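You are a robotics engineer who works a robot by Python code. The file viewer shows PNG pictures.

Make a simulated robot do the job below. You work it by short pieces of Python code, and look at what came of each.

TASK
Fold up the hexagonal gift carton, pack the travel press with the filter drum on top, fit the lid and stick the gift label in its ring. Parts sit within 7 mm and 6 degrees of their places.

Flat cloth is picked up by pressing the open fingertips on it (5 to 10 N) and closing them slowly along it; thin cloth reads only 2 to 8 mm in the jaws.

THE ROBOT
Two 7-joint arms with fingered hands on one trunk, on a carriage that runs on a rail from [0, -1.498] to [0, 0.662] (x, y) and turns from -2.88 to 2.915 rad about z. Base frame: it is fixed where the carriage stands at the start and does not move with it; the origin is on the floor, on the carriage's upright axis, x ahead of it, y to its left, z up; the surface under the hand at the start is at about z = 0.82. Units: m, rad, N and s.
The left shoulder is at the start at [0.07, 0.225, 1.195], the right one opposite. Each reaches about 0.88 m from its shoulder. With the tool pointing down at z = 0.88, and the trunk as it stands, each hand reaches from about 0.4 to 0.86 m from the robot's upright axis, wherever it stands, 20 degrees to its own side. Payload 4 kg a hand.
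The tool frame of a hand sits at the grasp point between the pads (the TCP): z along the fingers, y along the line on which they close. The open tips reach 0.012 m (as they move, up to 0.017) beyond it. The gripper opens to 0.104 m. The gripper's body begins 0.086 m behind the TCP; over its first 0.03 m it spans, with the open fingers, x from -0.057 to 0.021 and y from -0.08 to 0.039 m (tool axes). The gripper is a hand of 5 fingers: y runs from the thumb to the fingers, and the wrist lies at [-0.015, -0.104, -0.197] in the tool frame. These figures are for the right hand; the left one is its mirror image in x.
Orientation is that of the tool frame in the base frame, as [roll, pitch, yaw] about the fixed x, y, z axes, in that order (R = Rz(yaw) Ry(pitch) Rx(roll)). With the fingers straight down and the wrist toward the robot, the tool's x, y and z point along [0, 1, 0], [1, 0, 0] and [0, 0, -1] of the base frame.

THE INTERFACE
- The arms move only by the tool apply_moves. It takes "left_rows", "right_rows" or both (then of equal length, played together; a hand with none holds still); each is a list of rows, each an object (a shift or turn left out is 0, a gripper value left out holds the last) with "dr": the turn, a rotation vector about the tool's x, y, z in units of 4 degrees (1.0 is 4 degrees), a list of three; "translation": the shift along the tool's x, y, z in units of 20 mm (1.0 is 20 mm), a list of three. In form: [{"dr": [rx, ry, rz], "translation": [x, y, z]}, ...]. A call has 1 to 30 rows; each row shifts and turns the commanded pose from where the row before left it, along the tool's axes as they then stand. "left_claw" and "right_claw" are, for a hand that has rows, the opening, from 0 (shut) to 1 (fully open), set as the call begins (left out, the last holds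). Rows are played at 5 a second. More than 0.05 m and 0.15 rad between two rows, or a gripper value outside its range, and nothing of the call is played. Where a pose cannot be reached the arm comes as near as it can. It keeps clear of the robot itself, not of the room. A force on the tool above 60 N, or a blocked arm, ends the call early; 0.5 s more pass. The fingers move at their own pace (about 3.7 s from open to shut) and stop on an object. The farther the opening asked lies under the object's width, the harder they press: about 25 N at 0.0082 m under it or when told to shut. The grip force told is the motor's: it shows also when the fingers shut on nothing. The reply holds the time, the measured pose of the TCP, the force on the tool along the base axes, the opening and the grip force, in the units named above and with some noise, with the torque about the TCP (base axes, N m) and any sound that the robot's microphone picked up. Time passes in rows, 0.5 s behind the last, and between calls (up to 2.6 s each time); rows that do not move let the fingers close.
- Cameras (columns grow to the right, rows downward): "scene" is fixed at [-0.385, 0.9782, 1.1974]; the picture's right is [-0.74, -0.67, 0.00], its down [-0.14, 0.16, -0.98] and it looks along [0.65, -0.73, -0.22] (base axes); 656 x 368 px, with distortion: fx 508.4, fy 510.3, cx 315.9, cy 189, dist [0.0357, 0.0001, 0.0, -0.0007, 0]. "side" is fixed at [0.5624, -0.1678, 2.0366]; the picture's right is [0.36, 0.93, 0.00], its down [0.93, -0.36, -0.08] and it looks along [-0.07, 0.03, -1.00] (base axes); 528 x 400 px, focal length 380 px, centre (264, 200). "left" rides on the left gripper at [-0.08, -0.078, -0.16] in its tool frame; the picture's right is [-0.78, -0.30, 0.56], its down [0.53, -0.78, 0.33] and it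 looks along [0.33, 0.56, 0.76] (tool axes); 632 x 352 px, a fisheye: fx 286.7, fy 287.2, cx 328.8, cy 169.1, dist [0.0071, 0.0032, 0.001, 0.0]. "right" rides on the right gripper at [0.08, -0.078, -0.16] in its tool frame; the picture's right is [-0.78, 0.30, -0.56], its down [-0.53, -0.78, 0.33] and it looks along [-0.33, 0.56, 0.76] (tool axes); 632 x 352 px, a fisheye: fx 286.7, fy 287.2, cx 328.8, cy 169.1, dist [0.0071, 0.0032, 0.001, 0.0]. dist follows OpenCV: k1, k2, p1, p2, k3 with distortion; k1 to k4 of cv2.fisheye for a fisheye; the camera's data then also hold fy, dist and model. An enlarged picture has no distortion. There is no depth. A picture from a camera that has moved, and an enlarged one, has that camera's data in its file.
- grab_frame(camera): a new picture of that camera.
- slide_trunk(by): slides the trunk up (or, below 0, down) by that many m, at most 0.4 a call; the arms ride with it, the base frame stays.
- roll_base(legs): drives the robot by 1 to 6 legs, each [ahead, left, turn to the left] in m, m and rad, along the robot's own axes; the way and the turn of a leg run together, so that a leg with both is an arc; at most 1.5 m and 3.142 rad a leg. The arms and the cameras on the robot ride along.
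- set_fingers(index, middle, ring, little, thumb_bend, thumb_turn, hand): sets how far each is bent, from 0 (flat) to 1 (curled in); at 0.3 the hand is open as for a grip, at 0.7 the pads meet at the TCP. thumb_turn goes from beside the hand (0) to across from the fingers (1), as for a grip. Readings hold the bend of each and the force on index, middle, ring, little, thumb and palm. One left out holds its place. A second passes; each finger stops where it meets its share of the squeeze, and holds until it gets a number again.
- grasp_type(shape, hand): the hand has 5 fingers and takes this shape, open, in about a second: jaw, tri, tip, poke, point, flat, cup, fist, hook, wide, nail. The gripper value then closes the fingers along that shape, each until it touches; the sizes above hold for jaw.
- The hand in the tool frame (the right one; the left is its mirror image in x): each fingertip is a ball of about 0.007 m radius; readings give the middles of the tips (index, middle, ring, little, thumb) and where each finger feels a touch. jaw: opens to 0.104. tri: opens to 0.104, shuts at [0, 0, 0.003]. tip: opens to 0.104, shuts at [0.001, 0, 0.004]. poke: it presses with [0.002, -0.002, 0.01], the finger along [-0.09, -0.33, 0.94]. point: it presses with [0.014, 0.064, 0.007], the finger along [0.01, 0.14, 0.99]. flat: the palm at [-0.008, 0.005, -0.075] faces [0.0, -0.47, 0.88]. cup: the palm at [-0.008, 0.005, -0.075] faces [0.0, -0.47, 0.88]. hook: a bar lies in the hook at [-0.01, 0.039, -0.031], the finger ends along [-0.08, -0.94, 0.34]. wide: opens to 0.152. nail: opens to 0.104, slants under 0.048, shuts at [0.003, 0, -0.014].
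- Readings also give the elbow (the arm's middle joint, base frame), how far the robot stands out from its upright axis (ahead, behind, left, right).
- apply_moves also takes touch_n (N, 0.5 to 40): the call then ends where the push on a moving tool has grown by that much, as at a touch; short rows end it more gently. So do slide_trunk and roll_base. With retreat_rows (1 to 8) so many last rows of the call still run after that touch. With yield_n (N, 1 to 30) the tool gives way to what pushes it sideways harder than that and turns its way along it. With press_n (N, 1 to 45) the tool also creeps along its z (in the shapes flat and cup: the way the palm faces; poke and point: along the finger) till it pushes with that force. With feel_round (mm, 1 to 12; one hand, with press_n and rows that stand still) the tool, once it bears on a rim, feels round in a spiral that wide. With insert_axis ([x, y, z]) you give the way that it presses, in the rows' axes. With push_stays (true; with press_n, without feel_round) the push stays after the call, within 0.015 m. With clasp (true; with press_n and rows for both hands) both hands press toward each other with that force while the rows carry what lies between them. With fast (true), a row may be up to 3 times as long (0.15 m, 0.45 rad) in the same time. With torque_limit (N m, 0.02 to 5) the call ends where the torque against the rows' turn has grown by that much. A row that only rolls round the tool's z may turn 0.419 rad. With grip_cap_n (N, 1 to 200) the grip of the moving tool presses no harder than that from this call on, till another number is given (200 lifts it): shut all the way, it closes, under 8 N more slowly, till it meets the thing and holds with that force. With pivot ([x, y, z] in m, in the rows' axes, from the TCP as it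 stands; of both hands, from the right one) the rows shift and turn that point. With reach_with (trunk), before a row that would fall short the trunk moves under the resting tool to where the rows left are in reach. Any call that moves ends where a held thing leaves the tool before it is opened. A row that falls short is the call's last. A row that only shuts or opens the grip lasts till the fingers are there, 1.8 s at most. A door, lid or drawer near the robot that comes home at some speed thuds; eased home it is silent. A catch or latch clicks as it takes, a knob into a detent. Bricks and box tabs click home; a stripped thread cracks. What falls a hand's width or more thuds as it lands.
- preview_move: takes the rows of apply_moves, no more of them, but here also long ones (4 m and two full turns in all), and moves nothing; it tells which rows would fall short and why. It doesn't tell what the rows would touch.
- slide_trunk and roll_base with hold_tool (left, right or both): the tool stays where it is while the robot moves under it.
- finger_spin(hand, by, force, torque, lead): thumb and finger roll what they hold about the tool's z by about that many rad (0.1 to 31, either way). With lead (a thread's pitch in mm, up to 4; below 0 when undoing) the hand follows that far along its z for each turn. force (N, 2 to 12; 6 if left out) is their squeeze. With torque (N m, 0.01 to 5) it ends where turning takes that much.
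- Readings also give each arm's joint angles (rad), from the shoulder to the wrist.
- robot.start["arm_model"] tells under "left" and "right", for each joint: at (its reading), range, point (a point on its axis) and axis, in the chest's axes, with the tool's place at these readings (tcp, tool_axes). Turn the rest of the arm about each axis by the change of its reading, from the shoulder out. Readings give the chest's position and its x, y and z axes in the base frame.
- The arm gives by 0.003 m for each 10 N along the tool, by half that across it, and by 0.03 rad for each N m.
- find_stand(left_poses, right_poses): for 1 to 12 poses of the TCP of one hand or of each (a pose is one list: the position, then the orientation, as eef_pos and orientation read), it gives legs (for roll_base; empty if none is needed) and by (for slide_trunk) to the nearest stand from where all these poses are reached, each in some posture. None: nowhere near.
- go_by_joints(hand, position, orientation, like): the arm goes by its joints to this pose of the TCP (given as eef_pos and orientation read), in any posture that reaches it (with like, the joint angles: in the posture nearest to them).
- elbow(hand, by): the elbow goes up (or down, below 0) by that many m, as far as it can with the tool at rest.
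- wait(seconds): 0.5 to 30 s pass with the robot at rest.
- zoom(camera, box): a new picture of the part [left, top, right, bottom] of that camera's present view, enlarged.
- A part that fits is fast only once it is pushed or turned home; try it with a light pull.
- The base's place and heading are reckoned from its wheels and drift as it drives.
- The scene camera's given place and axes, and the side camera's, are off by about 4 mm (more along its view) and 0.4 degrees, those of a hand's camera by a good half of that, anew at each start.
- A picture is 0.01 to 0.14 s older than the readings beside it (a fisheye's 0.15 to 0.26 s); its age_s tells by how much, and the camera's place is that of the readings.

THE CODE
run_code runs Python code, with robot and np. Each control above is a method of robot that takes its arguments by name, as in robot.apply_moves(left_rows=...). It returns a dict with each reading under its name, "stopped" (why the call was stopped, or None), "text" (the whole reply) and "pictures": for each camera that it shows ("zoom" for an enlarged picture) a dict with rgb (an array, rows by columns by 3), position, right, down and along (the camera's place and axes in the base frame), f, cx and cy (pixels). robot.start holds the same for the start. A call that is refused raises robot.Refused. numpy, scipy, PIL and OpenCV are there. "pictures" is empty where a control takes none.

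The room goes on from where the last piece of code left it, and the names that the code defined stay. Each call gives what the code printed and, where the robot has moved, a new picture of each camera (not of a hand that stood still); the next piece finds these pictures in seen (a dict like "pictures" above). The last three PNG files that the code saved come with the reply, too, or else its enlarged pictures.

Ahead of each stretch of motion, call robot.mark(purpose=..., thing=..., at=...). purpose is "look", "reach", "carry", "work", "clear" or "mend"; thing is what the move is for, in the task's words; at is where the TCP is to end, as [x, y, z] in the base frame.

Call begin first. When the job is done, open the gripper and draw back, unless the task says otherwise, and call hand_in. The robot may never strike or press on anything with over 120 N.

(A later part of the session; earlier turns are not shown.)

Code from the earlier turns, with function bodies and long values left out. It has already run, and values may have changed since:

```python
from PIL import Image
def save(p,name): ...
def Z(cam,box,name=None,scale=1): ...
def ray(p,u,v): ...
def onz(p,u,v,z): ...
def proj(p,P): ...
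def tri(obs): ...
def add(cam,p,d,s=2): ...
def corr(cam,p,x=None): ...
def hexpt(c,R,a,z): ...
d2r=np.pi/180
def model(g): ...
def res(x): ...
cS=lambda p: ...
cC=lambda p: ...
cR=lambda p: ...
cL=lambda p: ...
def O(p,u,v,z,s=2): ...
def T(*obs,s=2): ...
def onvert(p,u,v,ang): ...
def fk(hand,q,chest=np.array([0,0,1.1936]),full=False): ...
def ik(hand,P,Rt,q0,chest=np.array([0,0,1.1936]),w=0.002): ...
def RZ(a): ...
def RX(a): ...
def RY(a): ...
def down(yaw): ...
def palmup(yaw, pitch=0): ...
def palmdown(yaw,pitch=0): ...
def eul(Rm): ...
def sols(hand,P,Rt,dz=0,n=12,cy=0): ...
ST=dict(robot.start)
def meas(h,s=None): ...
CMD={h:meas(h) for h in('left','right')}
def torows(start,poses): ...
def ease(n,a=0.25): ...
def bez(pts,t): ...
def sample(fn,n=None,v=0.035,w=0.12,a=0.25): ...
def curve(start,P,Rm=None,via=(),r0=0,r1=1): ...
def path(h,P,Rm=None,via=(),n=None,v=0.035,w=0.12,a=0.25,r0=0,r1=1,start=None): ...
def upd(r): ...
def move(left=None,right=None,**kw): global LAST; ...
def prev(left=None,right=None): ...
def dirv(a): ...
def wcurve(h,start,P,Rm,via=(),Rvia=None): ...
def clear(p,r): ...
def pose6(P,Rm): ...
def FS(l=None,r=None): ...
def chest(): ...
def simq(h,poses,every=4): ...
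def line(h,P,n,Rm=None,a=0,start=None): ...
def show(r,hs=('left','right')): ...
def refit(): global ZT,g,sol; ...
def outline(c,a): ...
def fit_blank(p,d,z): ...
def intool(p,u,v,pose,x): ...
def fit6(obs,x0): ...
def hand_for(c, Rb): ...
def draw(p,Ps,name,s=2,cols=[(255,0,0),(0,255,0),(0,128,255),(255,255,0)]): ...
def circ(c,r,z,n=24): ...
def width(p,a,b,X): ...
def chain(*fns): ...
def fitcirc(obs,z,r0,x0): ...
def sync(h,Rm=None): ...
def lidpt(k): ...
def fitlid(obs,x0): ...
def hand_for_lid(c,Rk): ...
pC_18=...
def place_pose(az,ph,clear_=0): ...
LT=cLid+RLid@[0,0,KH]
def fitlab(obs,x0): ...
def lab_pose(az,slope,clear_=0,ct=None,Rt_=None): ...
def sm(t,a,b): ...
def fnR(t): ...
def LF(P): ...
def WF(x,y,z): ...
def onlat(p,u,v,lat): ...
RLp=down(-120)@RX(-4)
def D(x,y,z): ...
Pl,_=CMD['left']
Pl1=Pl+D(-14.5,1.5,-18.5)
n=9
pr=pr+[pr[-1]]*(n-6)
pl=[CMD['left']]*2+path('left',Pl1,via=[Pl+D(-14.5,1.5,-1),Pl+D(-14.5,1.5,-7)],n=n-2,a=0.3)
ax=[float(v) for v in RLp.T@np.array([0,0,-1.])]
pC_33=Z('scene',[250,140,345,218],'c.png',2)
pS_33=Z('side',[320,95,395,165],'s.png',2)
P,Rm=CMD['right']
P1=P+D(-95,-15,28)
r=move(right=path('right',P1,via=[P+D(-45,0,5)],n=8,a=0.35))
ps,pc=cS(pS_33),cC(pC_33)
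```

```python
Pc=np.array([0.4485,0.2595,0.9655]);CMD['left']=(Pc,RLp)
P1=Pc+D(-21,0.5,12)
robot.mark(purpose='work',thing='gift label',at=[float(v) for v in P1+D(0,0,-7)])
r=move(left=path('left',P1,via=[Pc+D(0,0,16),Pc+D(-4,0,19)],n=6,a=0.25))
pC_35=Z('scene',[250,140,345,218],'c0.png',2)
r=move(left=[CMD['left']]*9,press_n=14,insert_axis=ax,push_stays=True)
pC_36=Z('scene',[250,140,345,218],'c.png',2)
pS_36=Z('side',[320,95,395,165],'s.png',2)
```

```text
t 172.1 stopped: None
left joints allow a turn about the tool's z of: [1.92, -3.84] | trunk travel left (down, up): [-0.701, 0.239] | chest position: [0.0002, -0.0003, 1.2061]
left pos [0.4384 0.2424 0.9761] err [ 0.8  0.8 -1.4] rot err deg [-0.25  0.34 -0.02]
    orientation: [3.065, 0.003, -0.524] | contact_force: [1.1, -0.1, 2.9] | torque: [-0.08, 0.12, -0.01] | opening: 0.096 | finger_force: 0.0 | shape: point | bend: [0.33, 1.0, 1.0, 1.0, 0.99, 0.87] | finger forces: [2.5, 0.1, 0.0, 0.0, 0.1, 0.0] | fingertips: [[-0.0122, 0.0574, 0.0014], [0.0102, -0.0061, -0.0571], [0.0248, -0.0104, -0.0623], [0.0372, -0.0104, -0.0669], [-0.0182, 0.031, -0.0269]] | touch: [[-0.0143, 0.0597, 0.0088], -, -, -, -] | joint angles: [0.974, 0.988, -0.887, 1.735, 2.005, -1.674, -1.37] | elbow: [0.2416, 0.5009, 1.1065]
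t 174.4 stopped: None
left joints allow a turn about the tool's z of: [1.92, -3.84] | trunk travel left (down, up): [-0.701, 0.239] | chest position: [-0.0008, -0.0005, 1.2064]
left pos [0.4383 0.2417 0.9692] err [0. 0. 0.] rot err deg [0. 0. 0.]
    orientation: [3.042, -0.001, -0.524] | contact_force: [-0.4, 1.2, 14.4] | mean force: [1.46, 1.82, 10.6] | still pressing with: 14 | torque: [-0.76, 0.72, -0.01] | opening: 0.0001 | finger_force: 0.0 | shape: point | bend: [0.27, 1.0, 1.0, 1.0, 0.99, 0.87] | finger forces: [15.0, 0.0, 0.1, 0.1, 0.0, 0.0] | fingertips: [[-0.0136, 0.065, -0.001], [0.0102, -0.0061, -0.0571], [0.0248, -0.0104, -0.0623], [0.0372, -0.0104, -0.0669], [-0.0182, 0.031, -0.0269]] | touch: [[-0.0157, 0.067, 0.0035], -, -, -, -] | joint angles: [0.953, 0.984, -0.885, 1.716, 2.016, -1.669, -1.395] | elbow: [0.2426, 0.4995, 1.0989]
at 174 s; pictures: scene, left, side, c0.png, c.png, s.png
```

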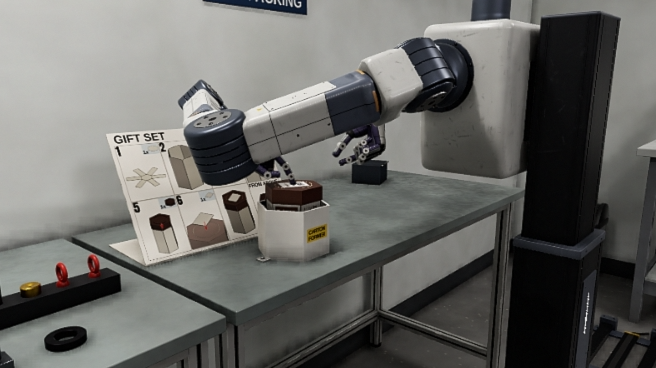

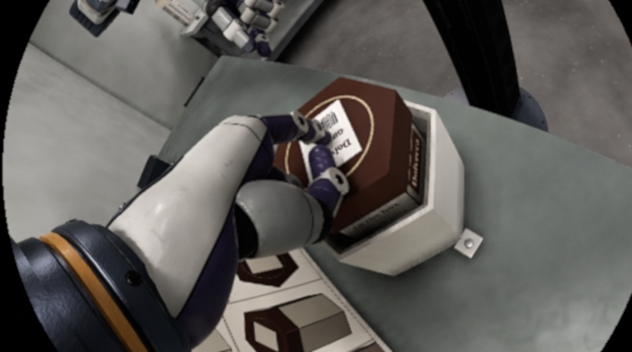

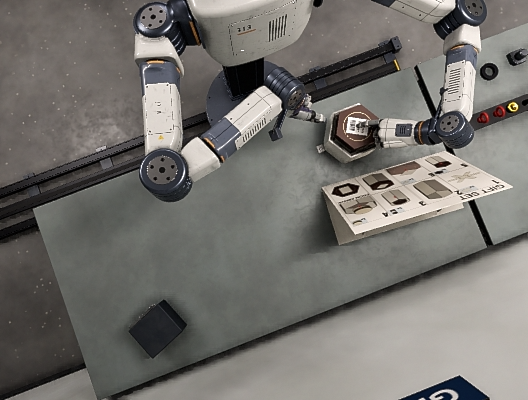

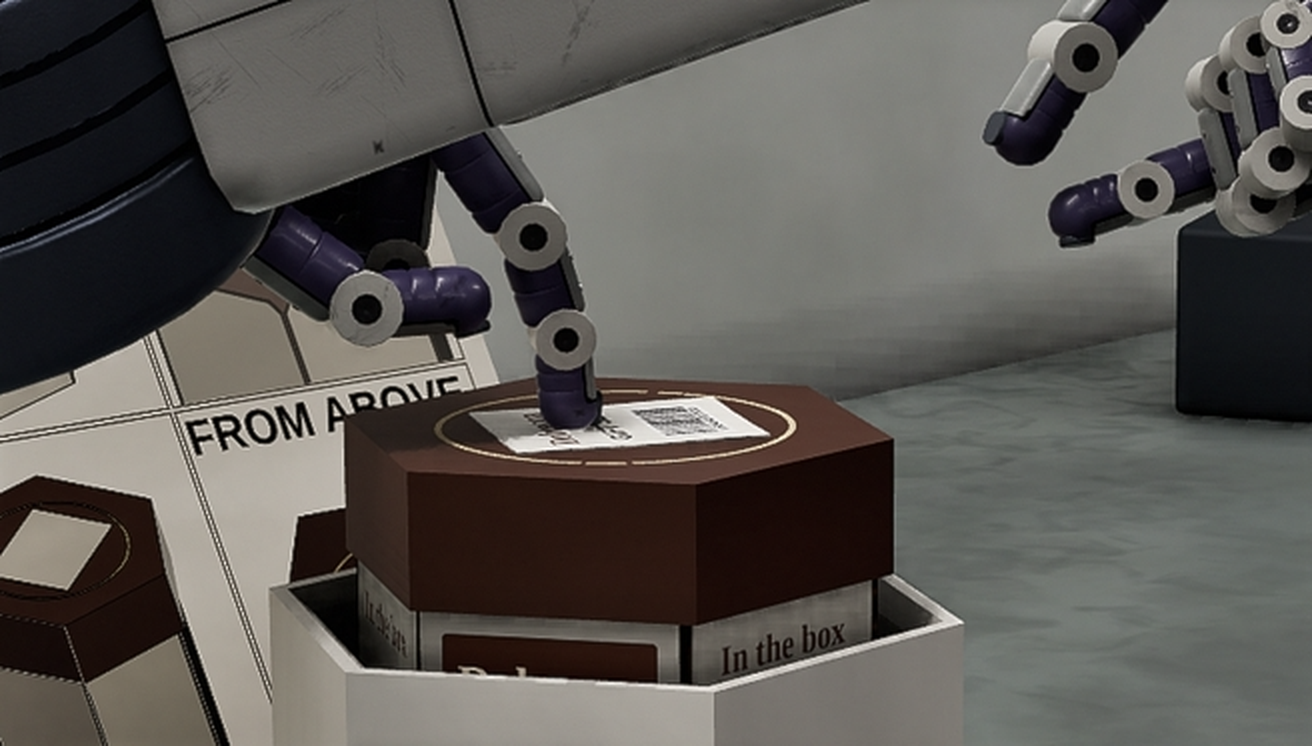

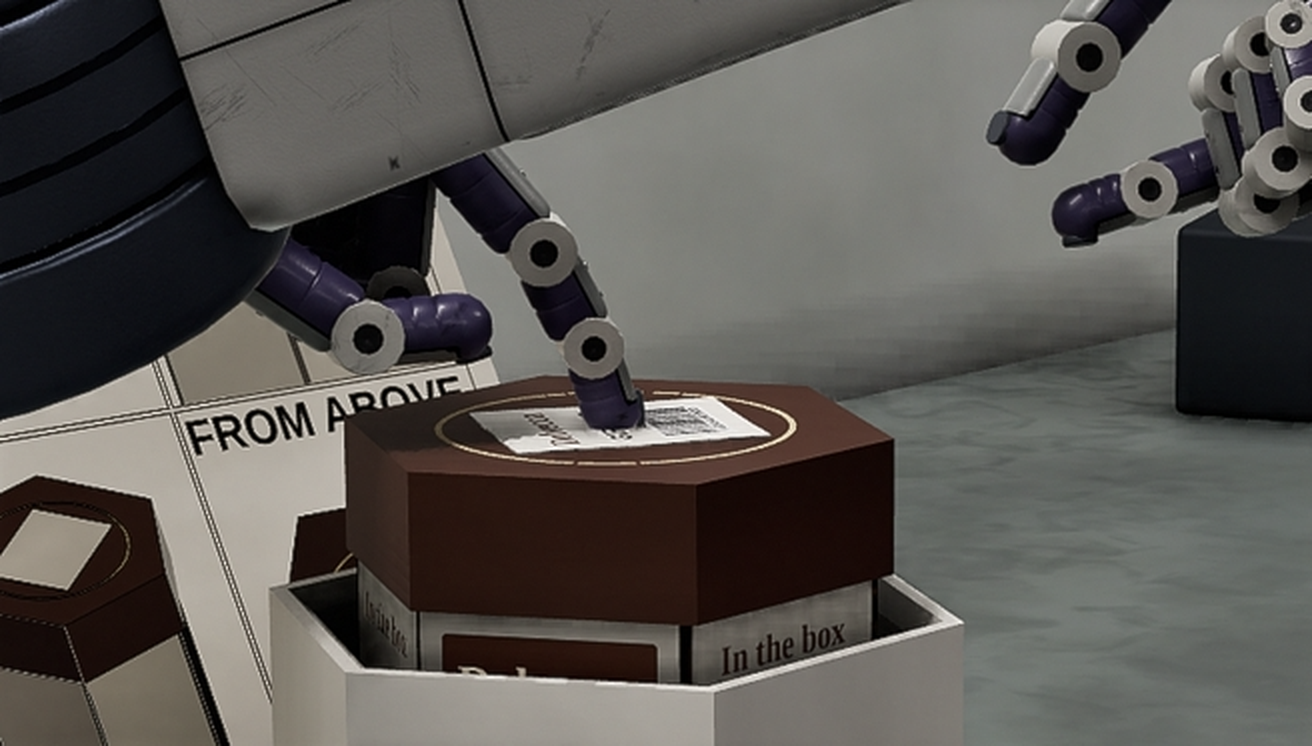

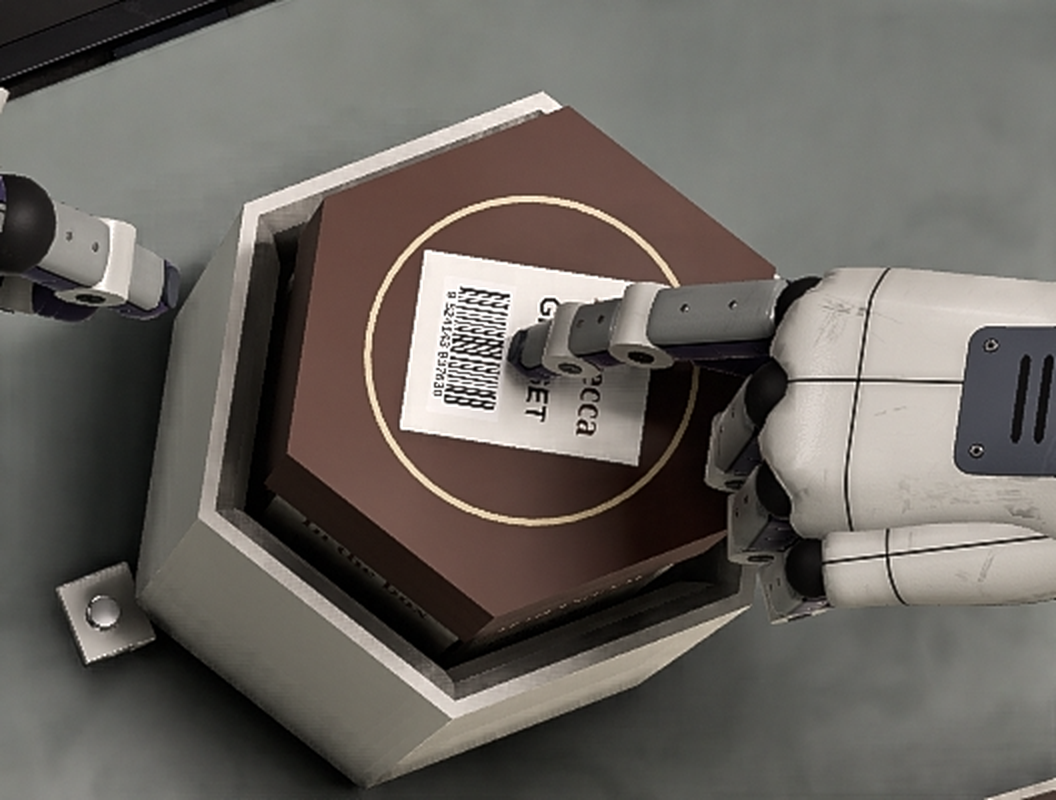

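```python
Pc=np.array([0.438,0.242,0.9635]);CMD['left']=(Pc,RLp)
P1=Pc+D(-21,0,15.5)
robot.mark(purpose='work',thing='gift label',at=[float(v) for v in P1+D(0,0,-10)])
r=move(left=path('left',P1,via=[Pc+D(0,0,21),Pc+D(-4,0,25)],n=6,a=0.25))
pC_37=Z('scene',[250,140,345,218],'c0.png',2)
r=move(left=[CMD['left']]*11,press_n=14,insert_axis=ax,push_stays=True)
pC_38=Z('scene',[250,140,345,218],'c.png',2)
pS_38=Z('side',[320,95,395,165],'s.png',2)
```

```text
t 176.0 stopped: None
left joints allow a turn about the tool's z of: [2.094, -3.665] | trunk travel left (down, up): [-0.701, 0.239] | chest position: [0.0002, 0.0006, 1.2055]
left pos [0.4282 0.2223 0.9777] err [ 0.7 -1.5 -1.3] rot err deg [-0.04  0.02 -0.02]
    orientation: [3.071, 0.0, -0.524] | contact_force: [-0.4, -0.8, 0.3] | torque: [0.01, -0.01, 0.01] | opening: 0.0001 | finger_force: 0.1 | shape: point | bend: [0.29, 1.0, 1.0, 1.0, 0.99, 0.87] | finger forces: [0.0, 0.0, 0.1, 0.0, 0.0, 0.1] | fingertips: [[-0.0135, 0.0619, -0.0004], [0.0102, -0.0061, -0.0571], [0.0248, -0.0104, -0.0623], [0.0372, -0.0104, -0.0669], [-0.0182, 0.031, -0.0269]] | joint angles: [0.963, 0.977, -0.883, 1.798, 1.993, -1.646, -1.311] | elbow: [0.2439, 0.495, 1.1]
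t 178.7 stopped: None
left joints allow a turn about the tool's z of: [2.094, -3.665] | trunk travel left (down, up): [-0.701, 0.239] | chest position: [-0.0005, -0.0001, 1.2068]
left pos [0.4283 0.2236 0.9698] err [0. 0. 0.] rot err deg [0. 0. 0.]
    orientation: [3.043, 0.002, -0.524] | contact_force: [0.9, 2.6, 13.5] | mean force: [1.68, 2.4, 11.26] | still pressing with: 14 | torque: [-0.63, 0.6, -0.06] | opening: 0.0001 | finger_force: 0.1 | shape: point | bend: [0.28, 1.0, 1.0, 1.0, 0.99, 0.87] | finger forces: [13.6, 0.0, 0.0, 0.0, 0.1, 0.0] | fingertips: [[-0.0143, 0.0637, -0.0002], [0.0102, -0.0061, -0.0571], [0.0248, -0.0104, -0.0623], [0.0372, -0.0104, -0.0669], [-0.0182, 0.031, -0.0269]] | touch: [[-0.0157, 0.0654, 0.0035], -, -, -, -] | joint angles: [0.942, 0.974, -0.88, 1.773, 2.005, -1.641, -1.339] | elbow: [0.2395, 0.499, 1.0969]
at 179 s; pictures: scene, left, side, c0.png, c.png, s.png
```

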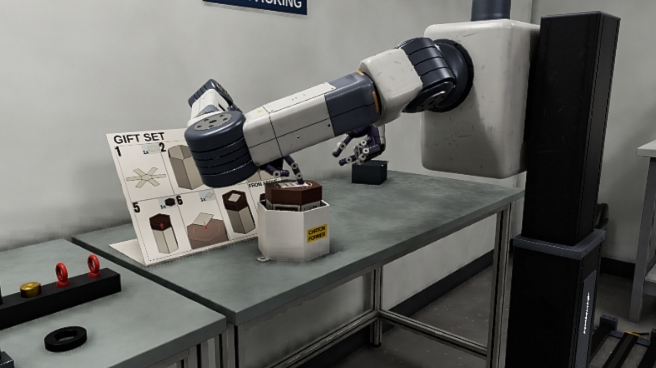

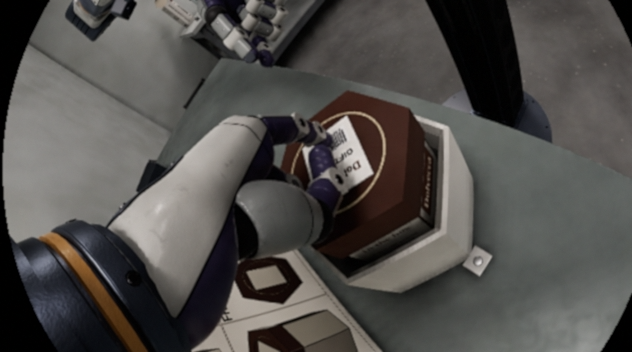

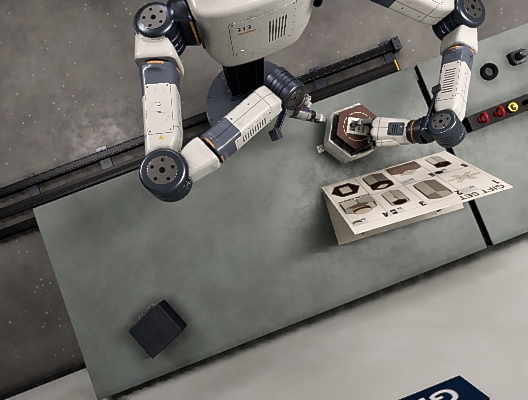

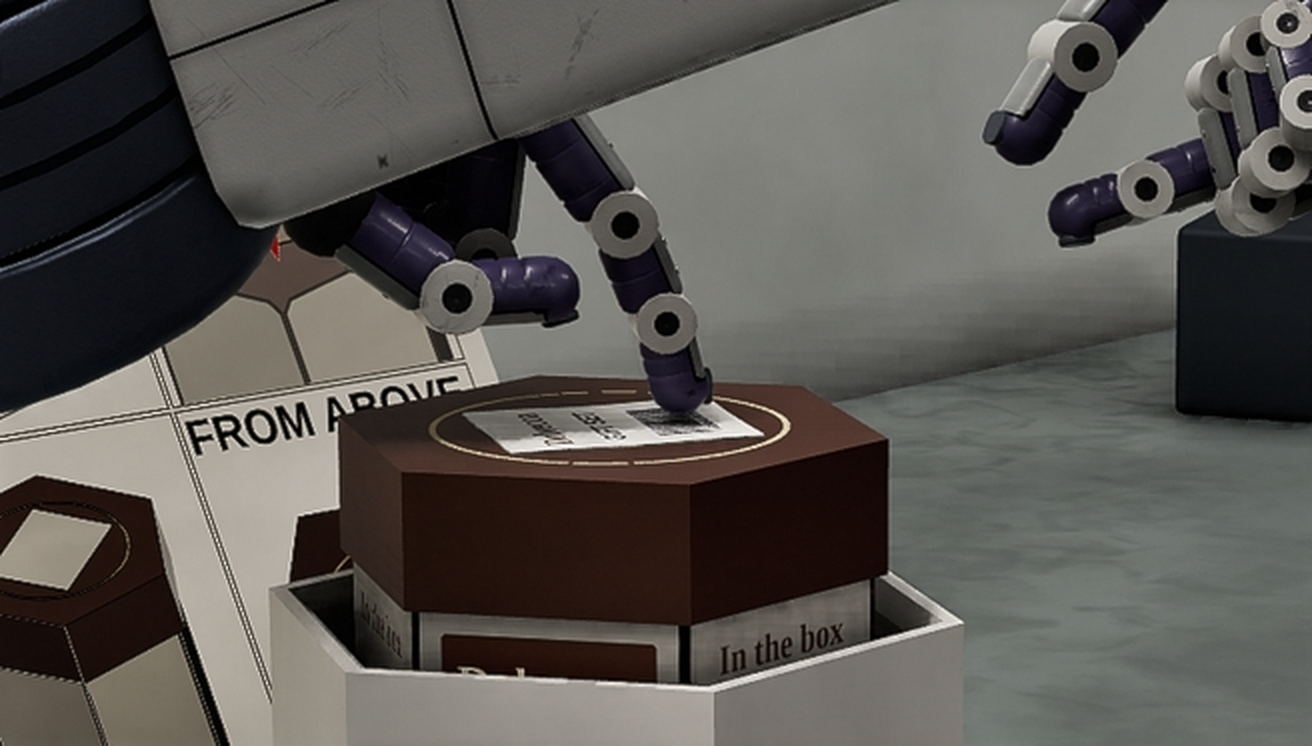

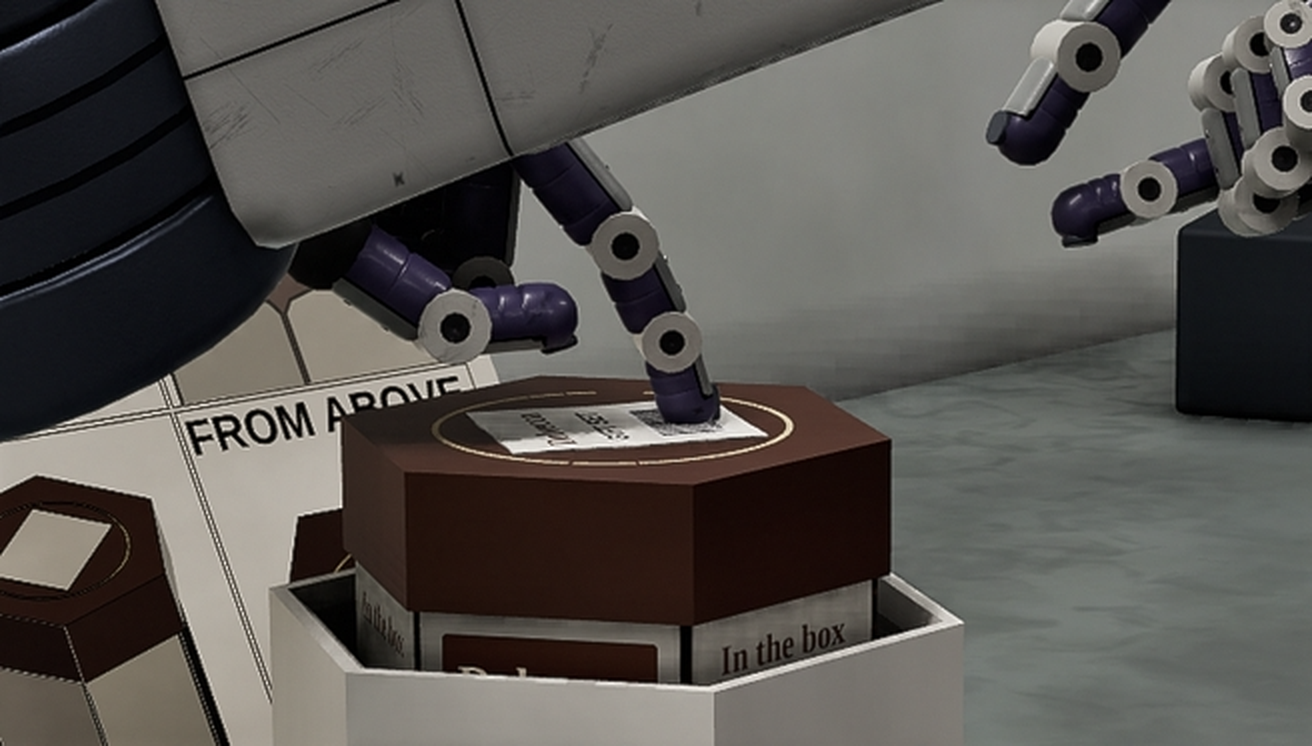

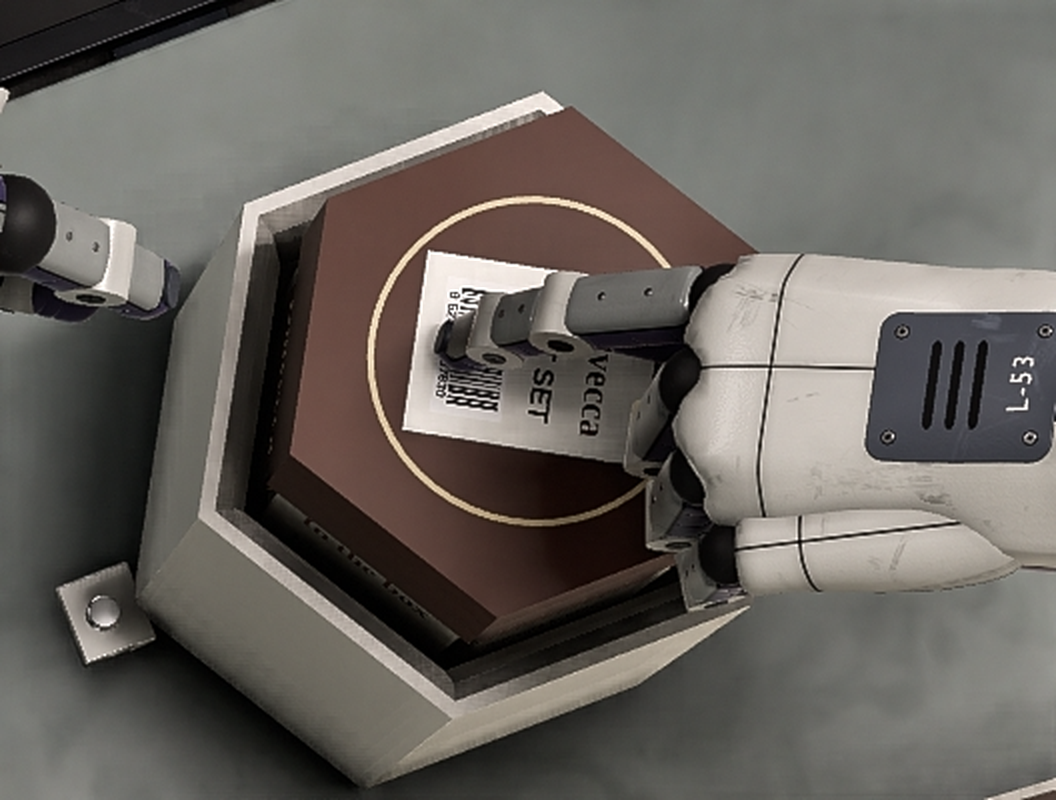

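```python
names=sorted([k for k in globals() if k.startswith('pC_') and k[3:].isdigit()],key=lambda s:int(s[3:]))
print(names)
from PIL import ImageDraw
ims=[]
for k in names:
    if int(k[3:])<=22:
        im=Image.fromarray(globals()[k]['rgb']).resize((262,147));ImageDraw.Draw(im).text((3,3),k,fill=(255,0,0));ims.append(im)
W=Image.new('RGB',(262*5,147*((len(ims)+4)//5)))
for i,im in enumerate(ims): W.paste(im,(262*(i%5),147*(i//5)))
W.save('m.png')
```

```text
['pC_5', 'pC_6', 'pC_7', 'pC_8', 'pC_9', 'pC_10', 'pC_12', 'pC_13', 'pC_14', 'pC_15', 'pC_17', 'pC_18', 'pC_19', 'pC_20', 'pC_21', 'pC_22', 'pC_23', 'pC_24', 'pC_25', 'pC_26', 'pC_27', 'pC_28', 'pC_29', 'pC_30', 'pC_31', 'pC_32', 'pC_33', 'pC_34', 'pC_35', 'pC_36', 'pC_37', 'pC_38']
at 179 s; pictures: m.png
```

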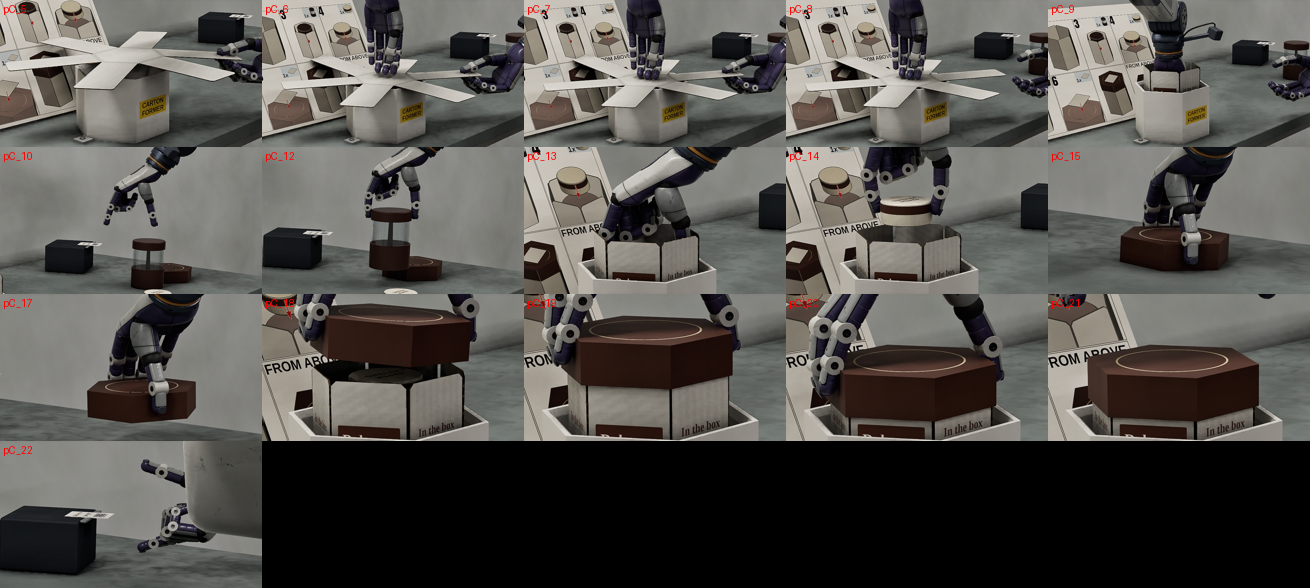

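```python
pts=[]
for i in range(6):
    a=LT+0.053/np.cos(30*d2r)*dirv(30+60*i);b=LT+0.053/np.cos(30*d2r)*dirv(90+60*i)
    for t in np.linspace(0,1,9): pts.append(a+(b-a)*t-[0,0,0.003])
draw(cC(pC_18),[np.array(pts)],'c.png')
a=Z('right',[0,90,260,350],'r.png',2)
```

```text
at 179 s; pictures: c.png, r.png
```

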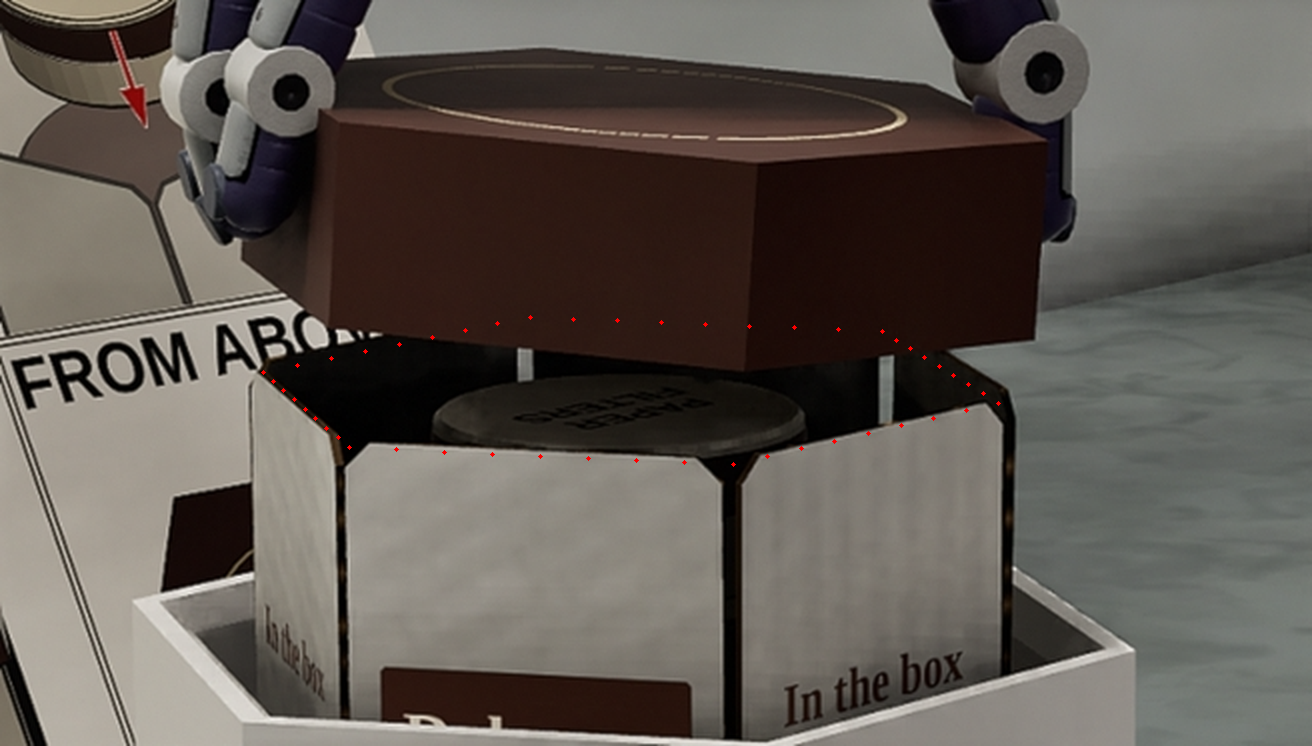

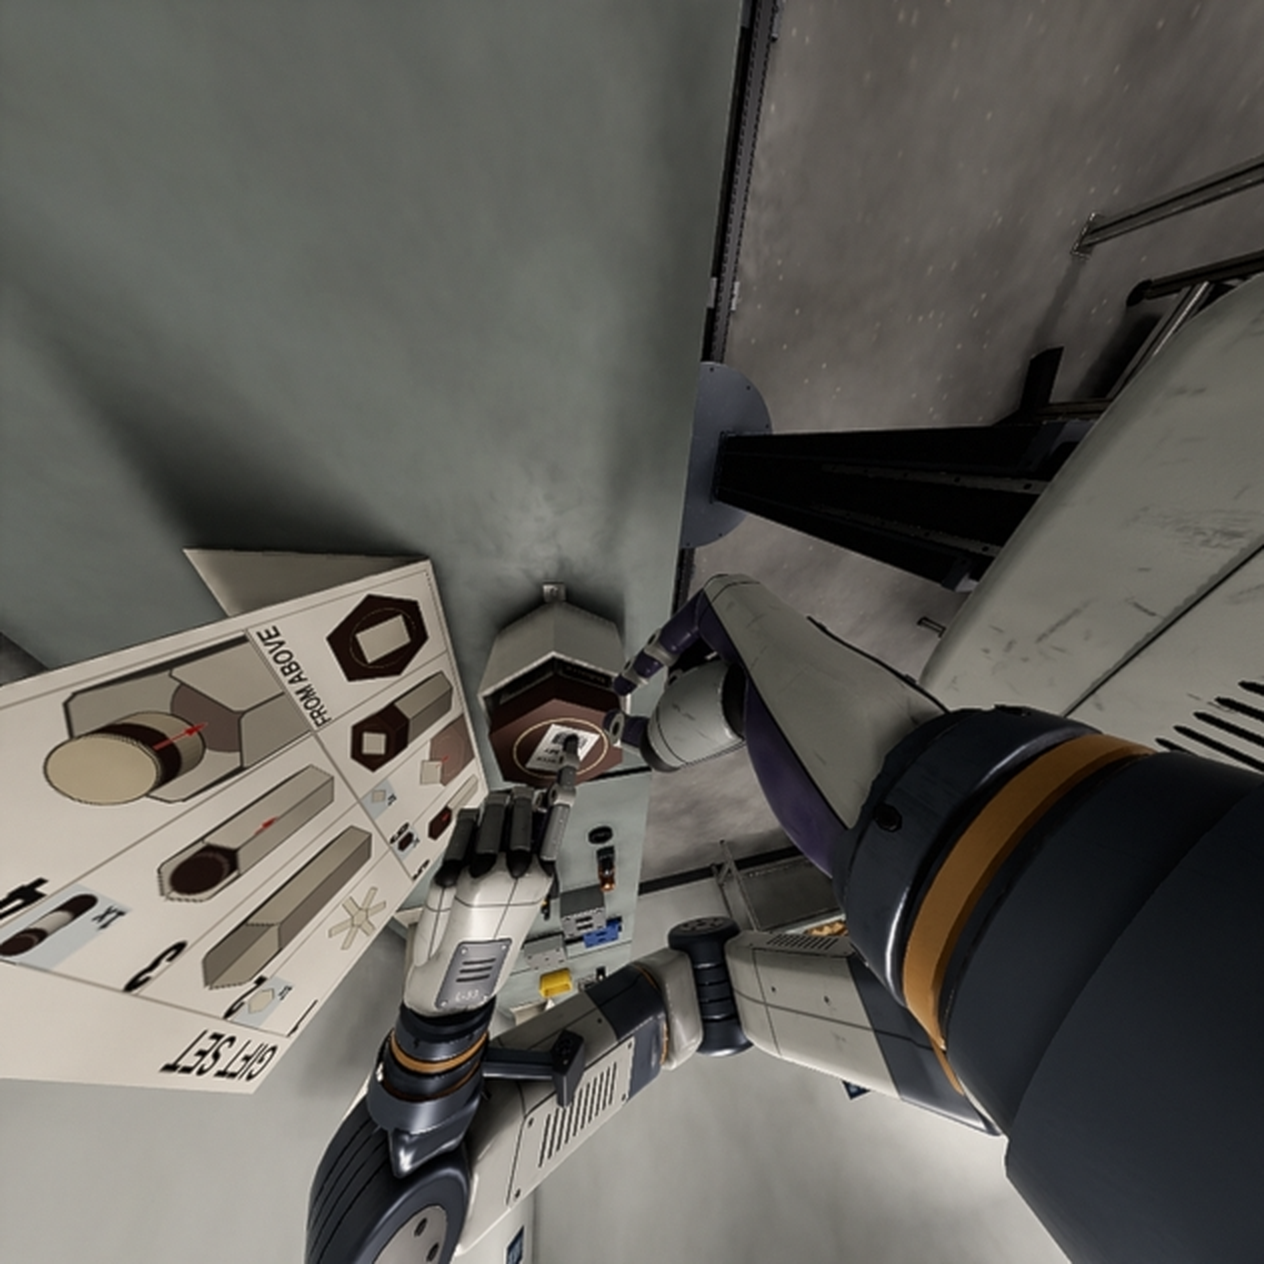

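```python
Pc=np.array([0.428,0.223,0.9635]);CMD['left']=(Pc,RLp)
n=12
Pl1=np.array([0.42,0.43,1.11]);Pr1=np.array([0.37,-0.10,1.08])
pl=path('left',Pl1,via=[Pc+[0,0,0.08],Pc+[0,0.03,0.13]],n=n,a=0.35)
pr=path('right',Pr1,n=n,a=0.35)
prev(left=pl,right=pr)
robot.mark(purpose='clear',thing='gift carton',at=[float(v) for v in Pl1])
r=move(left=pl,right=pr,left_claw=1,right_claw=1)
pC_39=Z('scene',[250,160,345,238],'c.png',2)
pS_39=Z('side',[320,95,395,165],'s.png',2)
```

```text
left_rows 12 max step 0.03676383949771964 0.0
right_rows 12 max step 0.024392350704288863 0.0
every row is in reach
left fingertips at the last pose, as now bent (base frame): [[0.377, 0.383, 1.115], [0.435, 0.436, 1.167], [0.45, 0.431, 1.171], [0.46, 0.425, 1.176], [0.391, 0.415, 1.139]]
right fingertips at the last pose, as now bent (base frame): [[0.372, -0.101, 1.074], [0.338, -0.135, 1.115], [0.323, -0.129, 1.124], [0.313, -0.125, 1.129], [0.379, -0.09, 1.095]]
t 182.1 stopped: None
left joints allow a turn about the tool's z of: [0.0, -3.316] | right joints allow a turn about the tool's z of: [2.618, -0.175] | trunk travel left (down, up): [-0.701, 0.239] | chest position: [0.0004, 0.0002, 1.2049]
left pos [0.4204 0.4322 1.1111] err [0.4 2.2 1.1] rot err deg [-0.05  0.23  0.03]
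    orientation: [3.069, 0.003, -0.523] | contact_force: [-0.5, 0.0, -0.5] | torque: [-0.02, 0.0, -0.01] | opening: 0.0001 | finger_force: 0.1 | shape: point | bend: [0.29, 1.0, 1.0, 1.0, 0.99, 0.87] | finger forces: [0.0, 0.1, 0.1, 0.1, 0.1, 0.0] | fingertips: [[-0.0142, 0.0623, -0.0003], [0.0102, -0.0061, -0.0571], [0.0248, -0.0104, -0.0623], [0.0372, -0.0104, -0.0669], [-0.0182, 0.031, -0.0269]] | joint angles: [1.73, 1.288, -1.489, 1.41, 2.311, -2.012, -1.714] | elbow: [0.1834, 0.5459, 1.2264]
right pos [ 0.3693 -0.1011  1.0796] err [-0.7 -1.1 -0.4] rot err deg [0.26 0.21 0.21]
    orientation: [-2.174, 0.164, -0.656] | contact_force: [-1.1, -0.6, -0.3] | torque: [-0.01, -0.01, 0.01] | opening: 0.0976 | finger_force: 0.0 | shape: tip | bend: [0.31, 0.93, 0.95, 0.96, 0.33, 0.97] | finger forces: [0.0, 0.1, 0.0, 0.1, 0.0, 0.1] | fingertips: [[0.0, 0.0579, 0.0024], [-0.0093, -0.0034, -0.0472], [-0.0242, -0.007, -0.0551], [-0.0356, -0.0079, -0.0622], [-0.0005, -0.059, 0.0016]] | joint angles: [1.819, 1.03, -1.534, 2.452, -1.319, 1.271, 0.548] | elbow: [0.2549, -0.5053, 1.254]
at 182 s; pictures: scene, right, left, side, c.png, s.png
```

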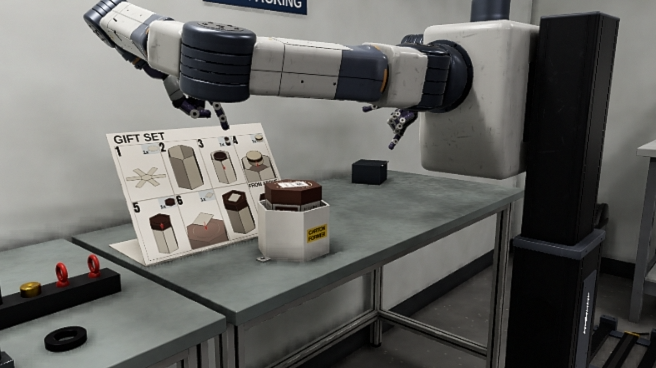

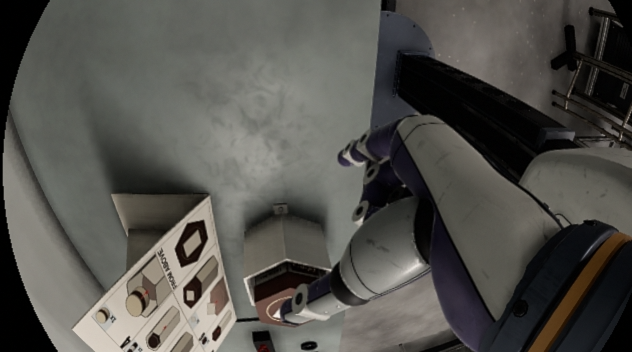

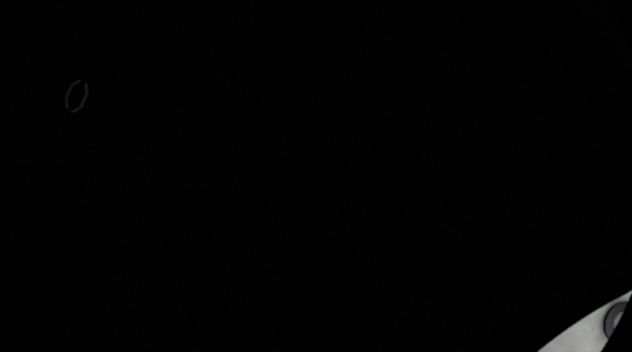

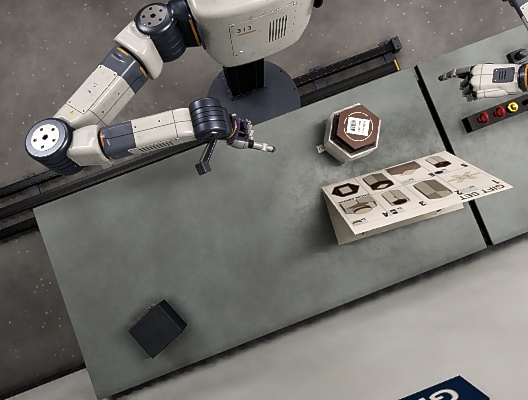

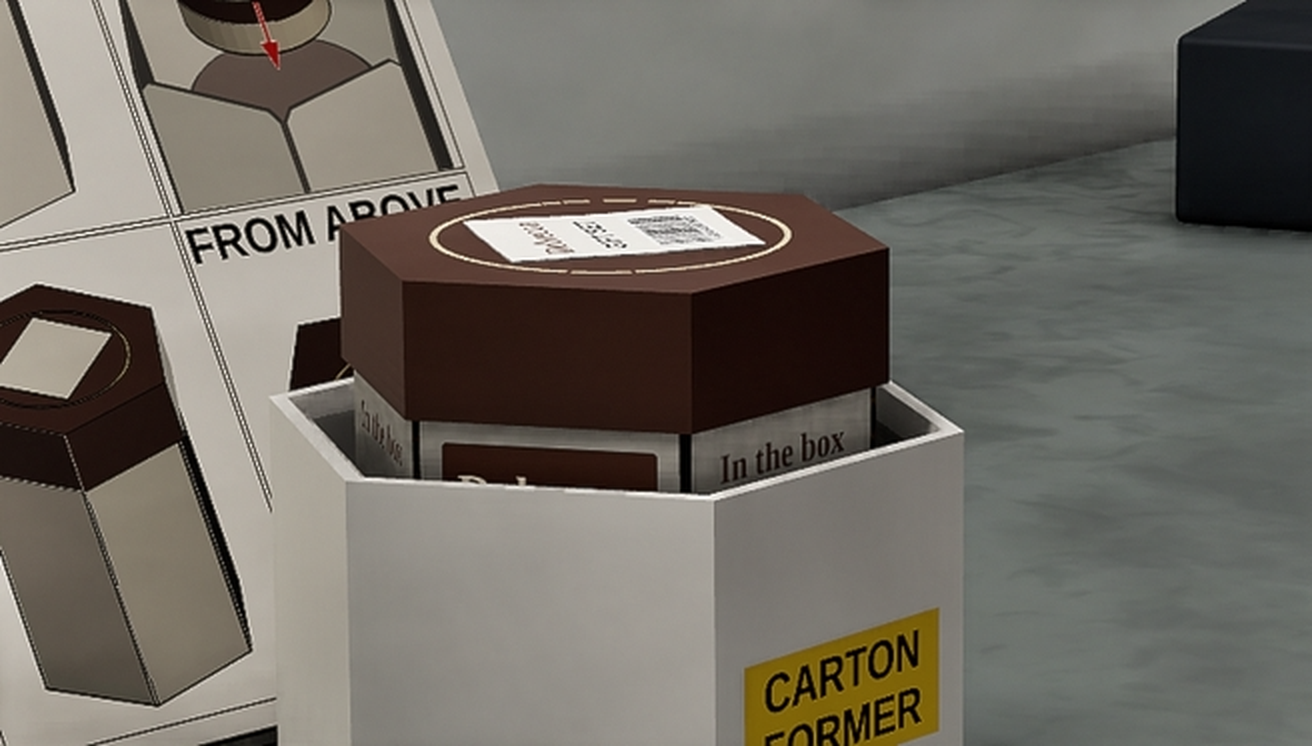

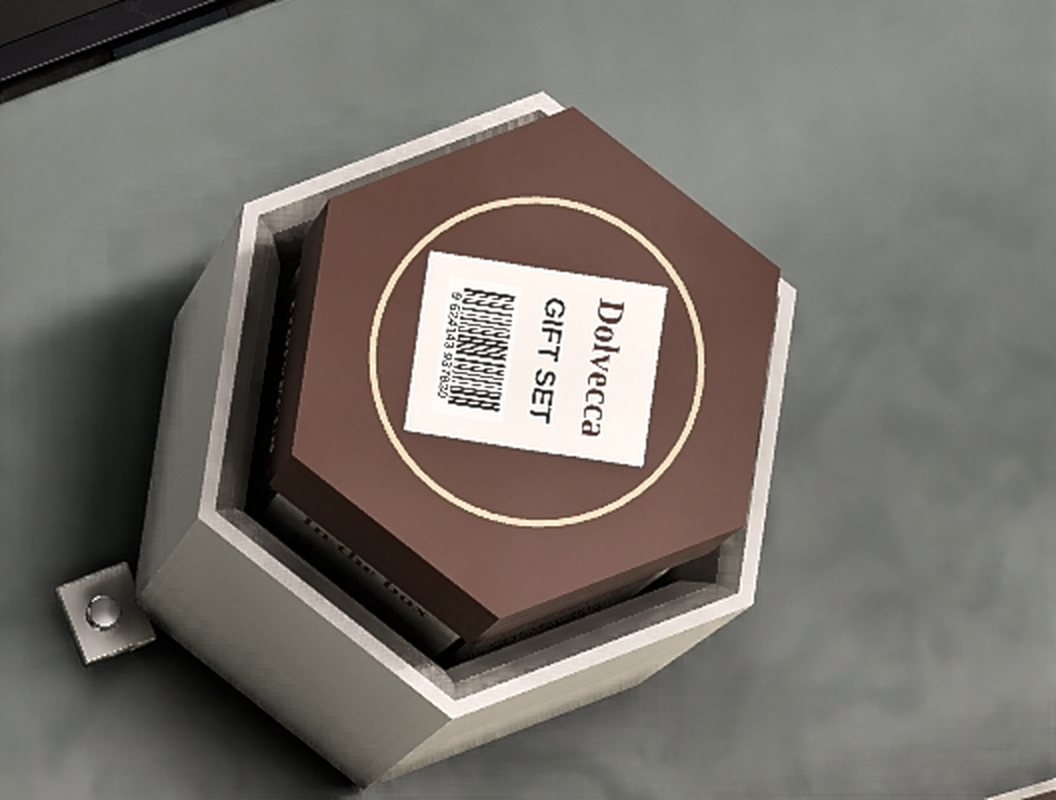

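```python
ps,pc=cS(pS_39),cC(pC_39)
Lc={k:T((ps,*a),(pc,*b))[0] for k,a,b in [('L1',(431,251),(765,244)),('L2',(404,430),(707,205)),('L3',(642,467),(463,221)),('L4',(667,288),(511,262))]}
Hc=[T((ps,*a),(pc,*b))[0] for a,b in [((744,524),(341,224)),((780,268),(405,281)),((573,107),(692,293)),((329,200),(889,247)),((293,454),(804,194)),((499,619),(541,184))]]
hc=np.mean(Hc,0);lc=np.mean(list(Lc.values()),0);print('label - lid centre mm',((lc-hc)*1000).round(1))
d=Lc['L4']-Lc['L1']+Lc['L3']-Lc['L2'];print('label az',np.degrees(np.arctan2(d[1],d[0])))
print('lid corner az',[round(float(np.degrees(np.arctan2(*(h-hc)[[1,0]]))),1) for h in Hc],'z',[round(float(h[2]),4) for h in Hc])
print({k:LF(v) for k,v in Lc.items()})
P,Rm,pts=fk('left',ST['left_joint angles'],chest(),True)
def camgap(q):
    P,Rm,pts=fk('left',q,chest(),True);cam=P+Rm@np.array([-0.08,-0.078,-0.16]);u=(pts[5]-pts[3])/np.linalg.norm(pts[5]-pts[3]);return np.linalg.norm(np.cross(cam-pts[3],u))
print('camera to forearm axis',camgap(ST['left_joint angles']))
R2=down(-105)@RX(22);P2=np.array([0.43,0.44,1.10])
pl=path('left',P2,R2,n=7,a=0.3)
q=np.array(ST['left_joint angles'])
for p,r_ in pl:
    q,e=ik('left',p,r_,q,chest());print(q.round(2),round(camgap(q),3))
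prev(left=pl)
```

```text
label - lid centre mm [-0.3  0.1  0.7]
label az 60.089769987698396
lid corner az [30.1, 90.3, 149.9, -149.7, -90.0, -30.1] z [0.9732, 0.973, 0.9731, 0.973, 0.9732, 0.973]
{'L1': array([-30.4,  23.9,   0.9]), 'L2': array([-30.5, -22.5,   1.2]), 'L3': array([ 29.6, -22.4,   1.2]), 'L4': array([29.7, 24. ,  0.6])}
camera to forearm axis 0.01983564073539865
[ 1.73  1.3  -1.49  1.44  2.3  -1.99 -1.69] 0.018
[ 1.75  1.31 -1.49  1.48  2.24 -1.96 -1.65] 0.014
[ 1.76  1.33 -1.49  1.54  2.17 -1.92 -1.59] 0.011
[ 1.78  1.34 -1.49  1.61  2.09 -1.88 -1.52] 0.012
[ 1.79  1.35 -1.49  1.67  2.01 -1.85 -1.45] 0.016
[ 1.8   1.36 -1.49  1.71  1.96 -1.83 -1.4 ] 0.02
[ 1.8   1.36 -1.49  1.72  1.94 -1.82 -1.38] 0.021
left_rows 7 max step 0.003531365724169588 0.10658228280089739
every row is in reach
left fingertips at the last pose, as now bent (base frame): [[0.403, 0.389, 1.077], [0.437, 0.424, 1.156], [0.451, 0.421, 1.161], [0.463, 0.416, 1.166], [0.404, 0.408, 1.114]]
at 185 s; pictures: scene, side
```

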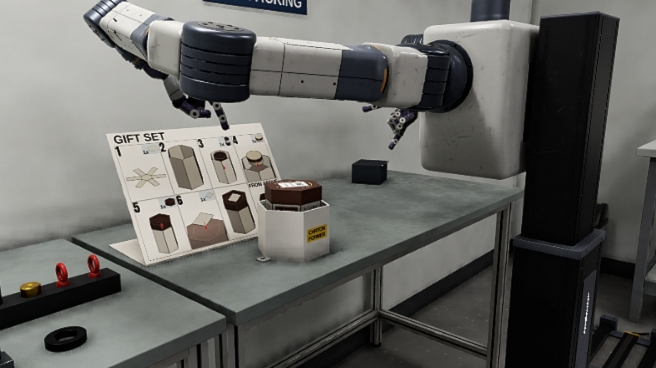

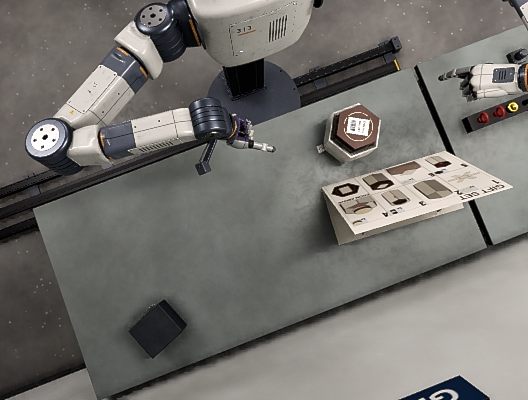

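```python
R2=down(-60)@RX(10);P2=np.array([0.41,0.44,1.11])
pl=path('left',P2,R2,w=0.13,a=0.25)
q=np.array(ST['left_joint angles'])
for p,r_ in pl: q,e=ik('left',p,r_,q,chest())
print(q.round(2),round(camgap(q),3),len(pl))
assert camgap(q)>0.08
robot.mark(purpose='clear',thing='gift carton',at=[float(v) for v in P2])
r=move(left=pl)
r=upd(robot.grasp_type(shape='jaw',hand='left'));show(r,['left'])
a=Z('scene',[250,160,345,238],'c.png',1)
a=Z('side',[320,95,395,165],'s.png',1)
Image.fromarray(np.hstack([robot.start['pictures']['side']['rgb'],robot.grab_frame(camera='side')['pictures']['side']['rgb']])).save('cmp.png')
```

```text
[ 1.81  1.56 -1.46  1.8   1.99 -1.57 -0.73] 0.079 12
Traceback (most recent call last):
  File "code96", line 6, in <module>
    assert camgap(q)>0.08
           ^^^^^^^^^^^^^^
AssertionError
at 185 s; pictures: none, as the robot has not moved
```

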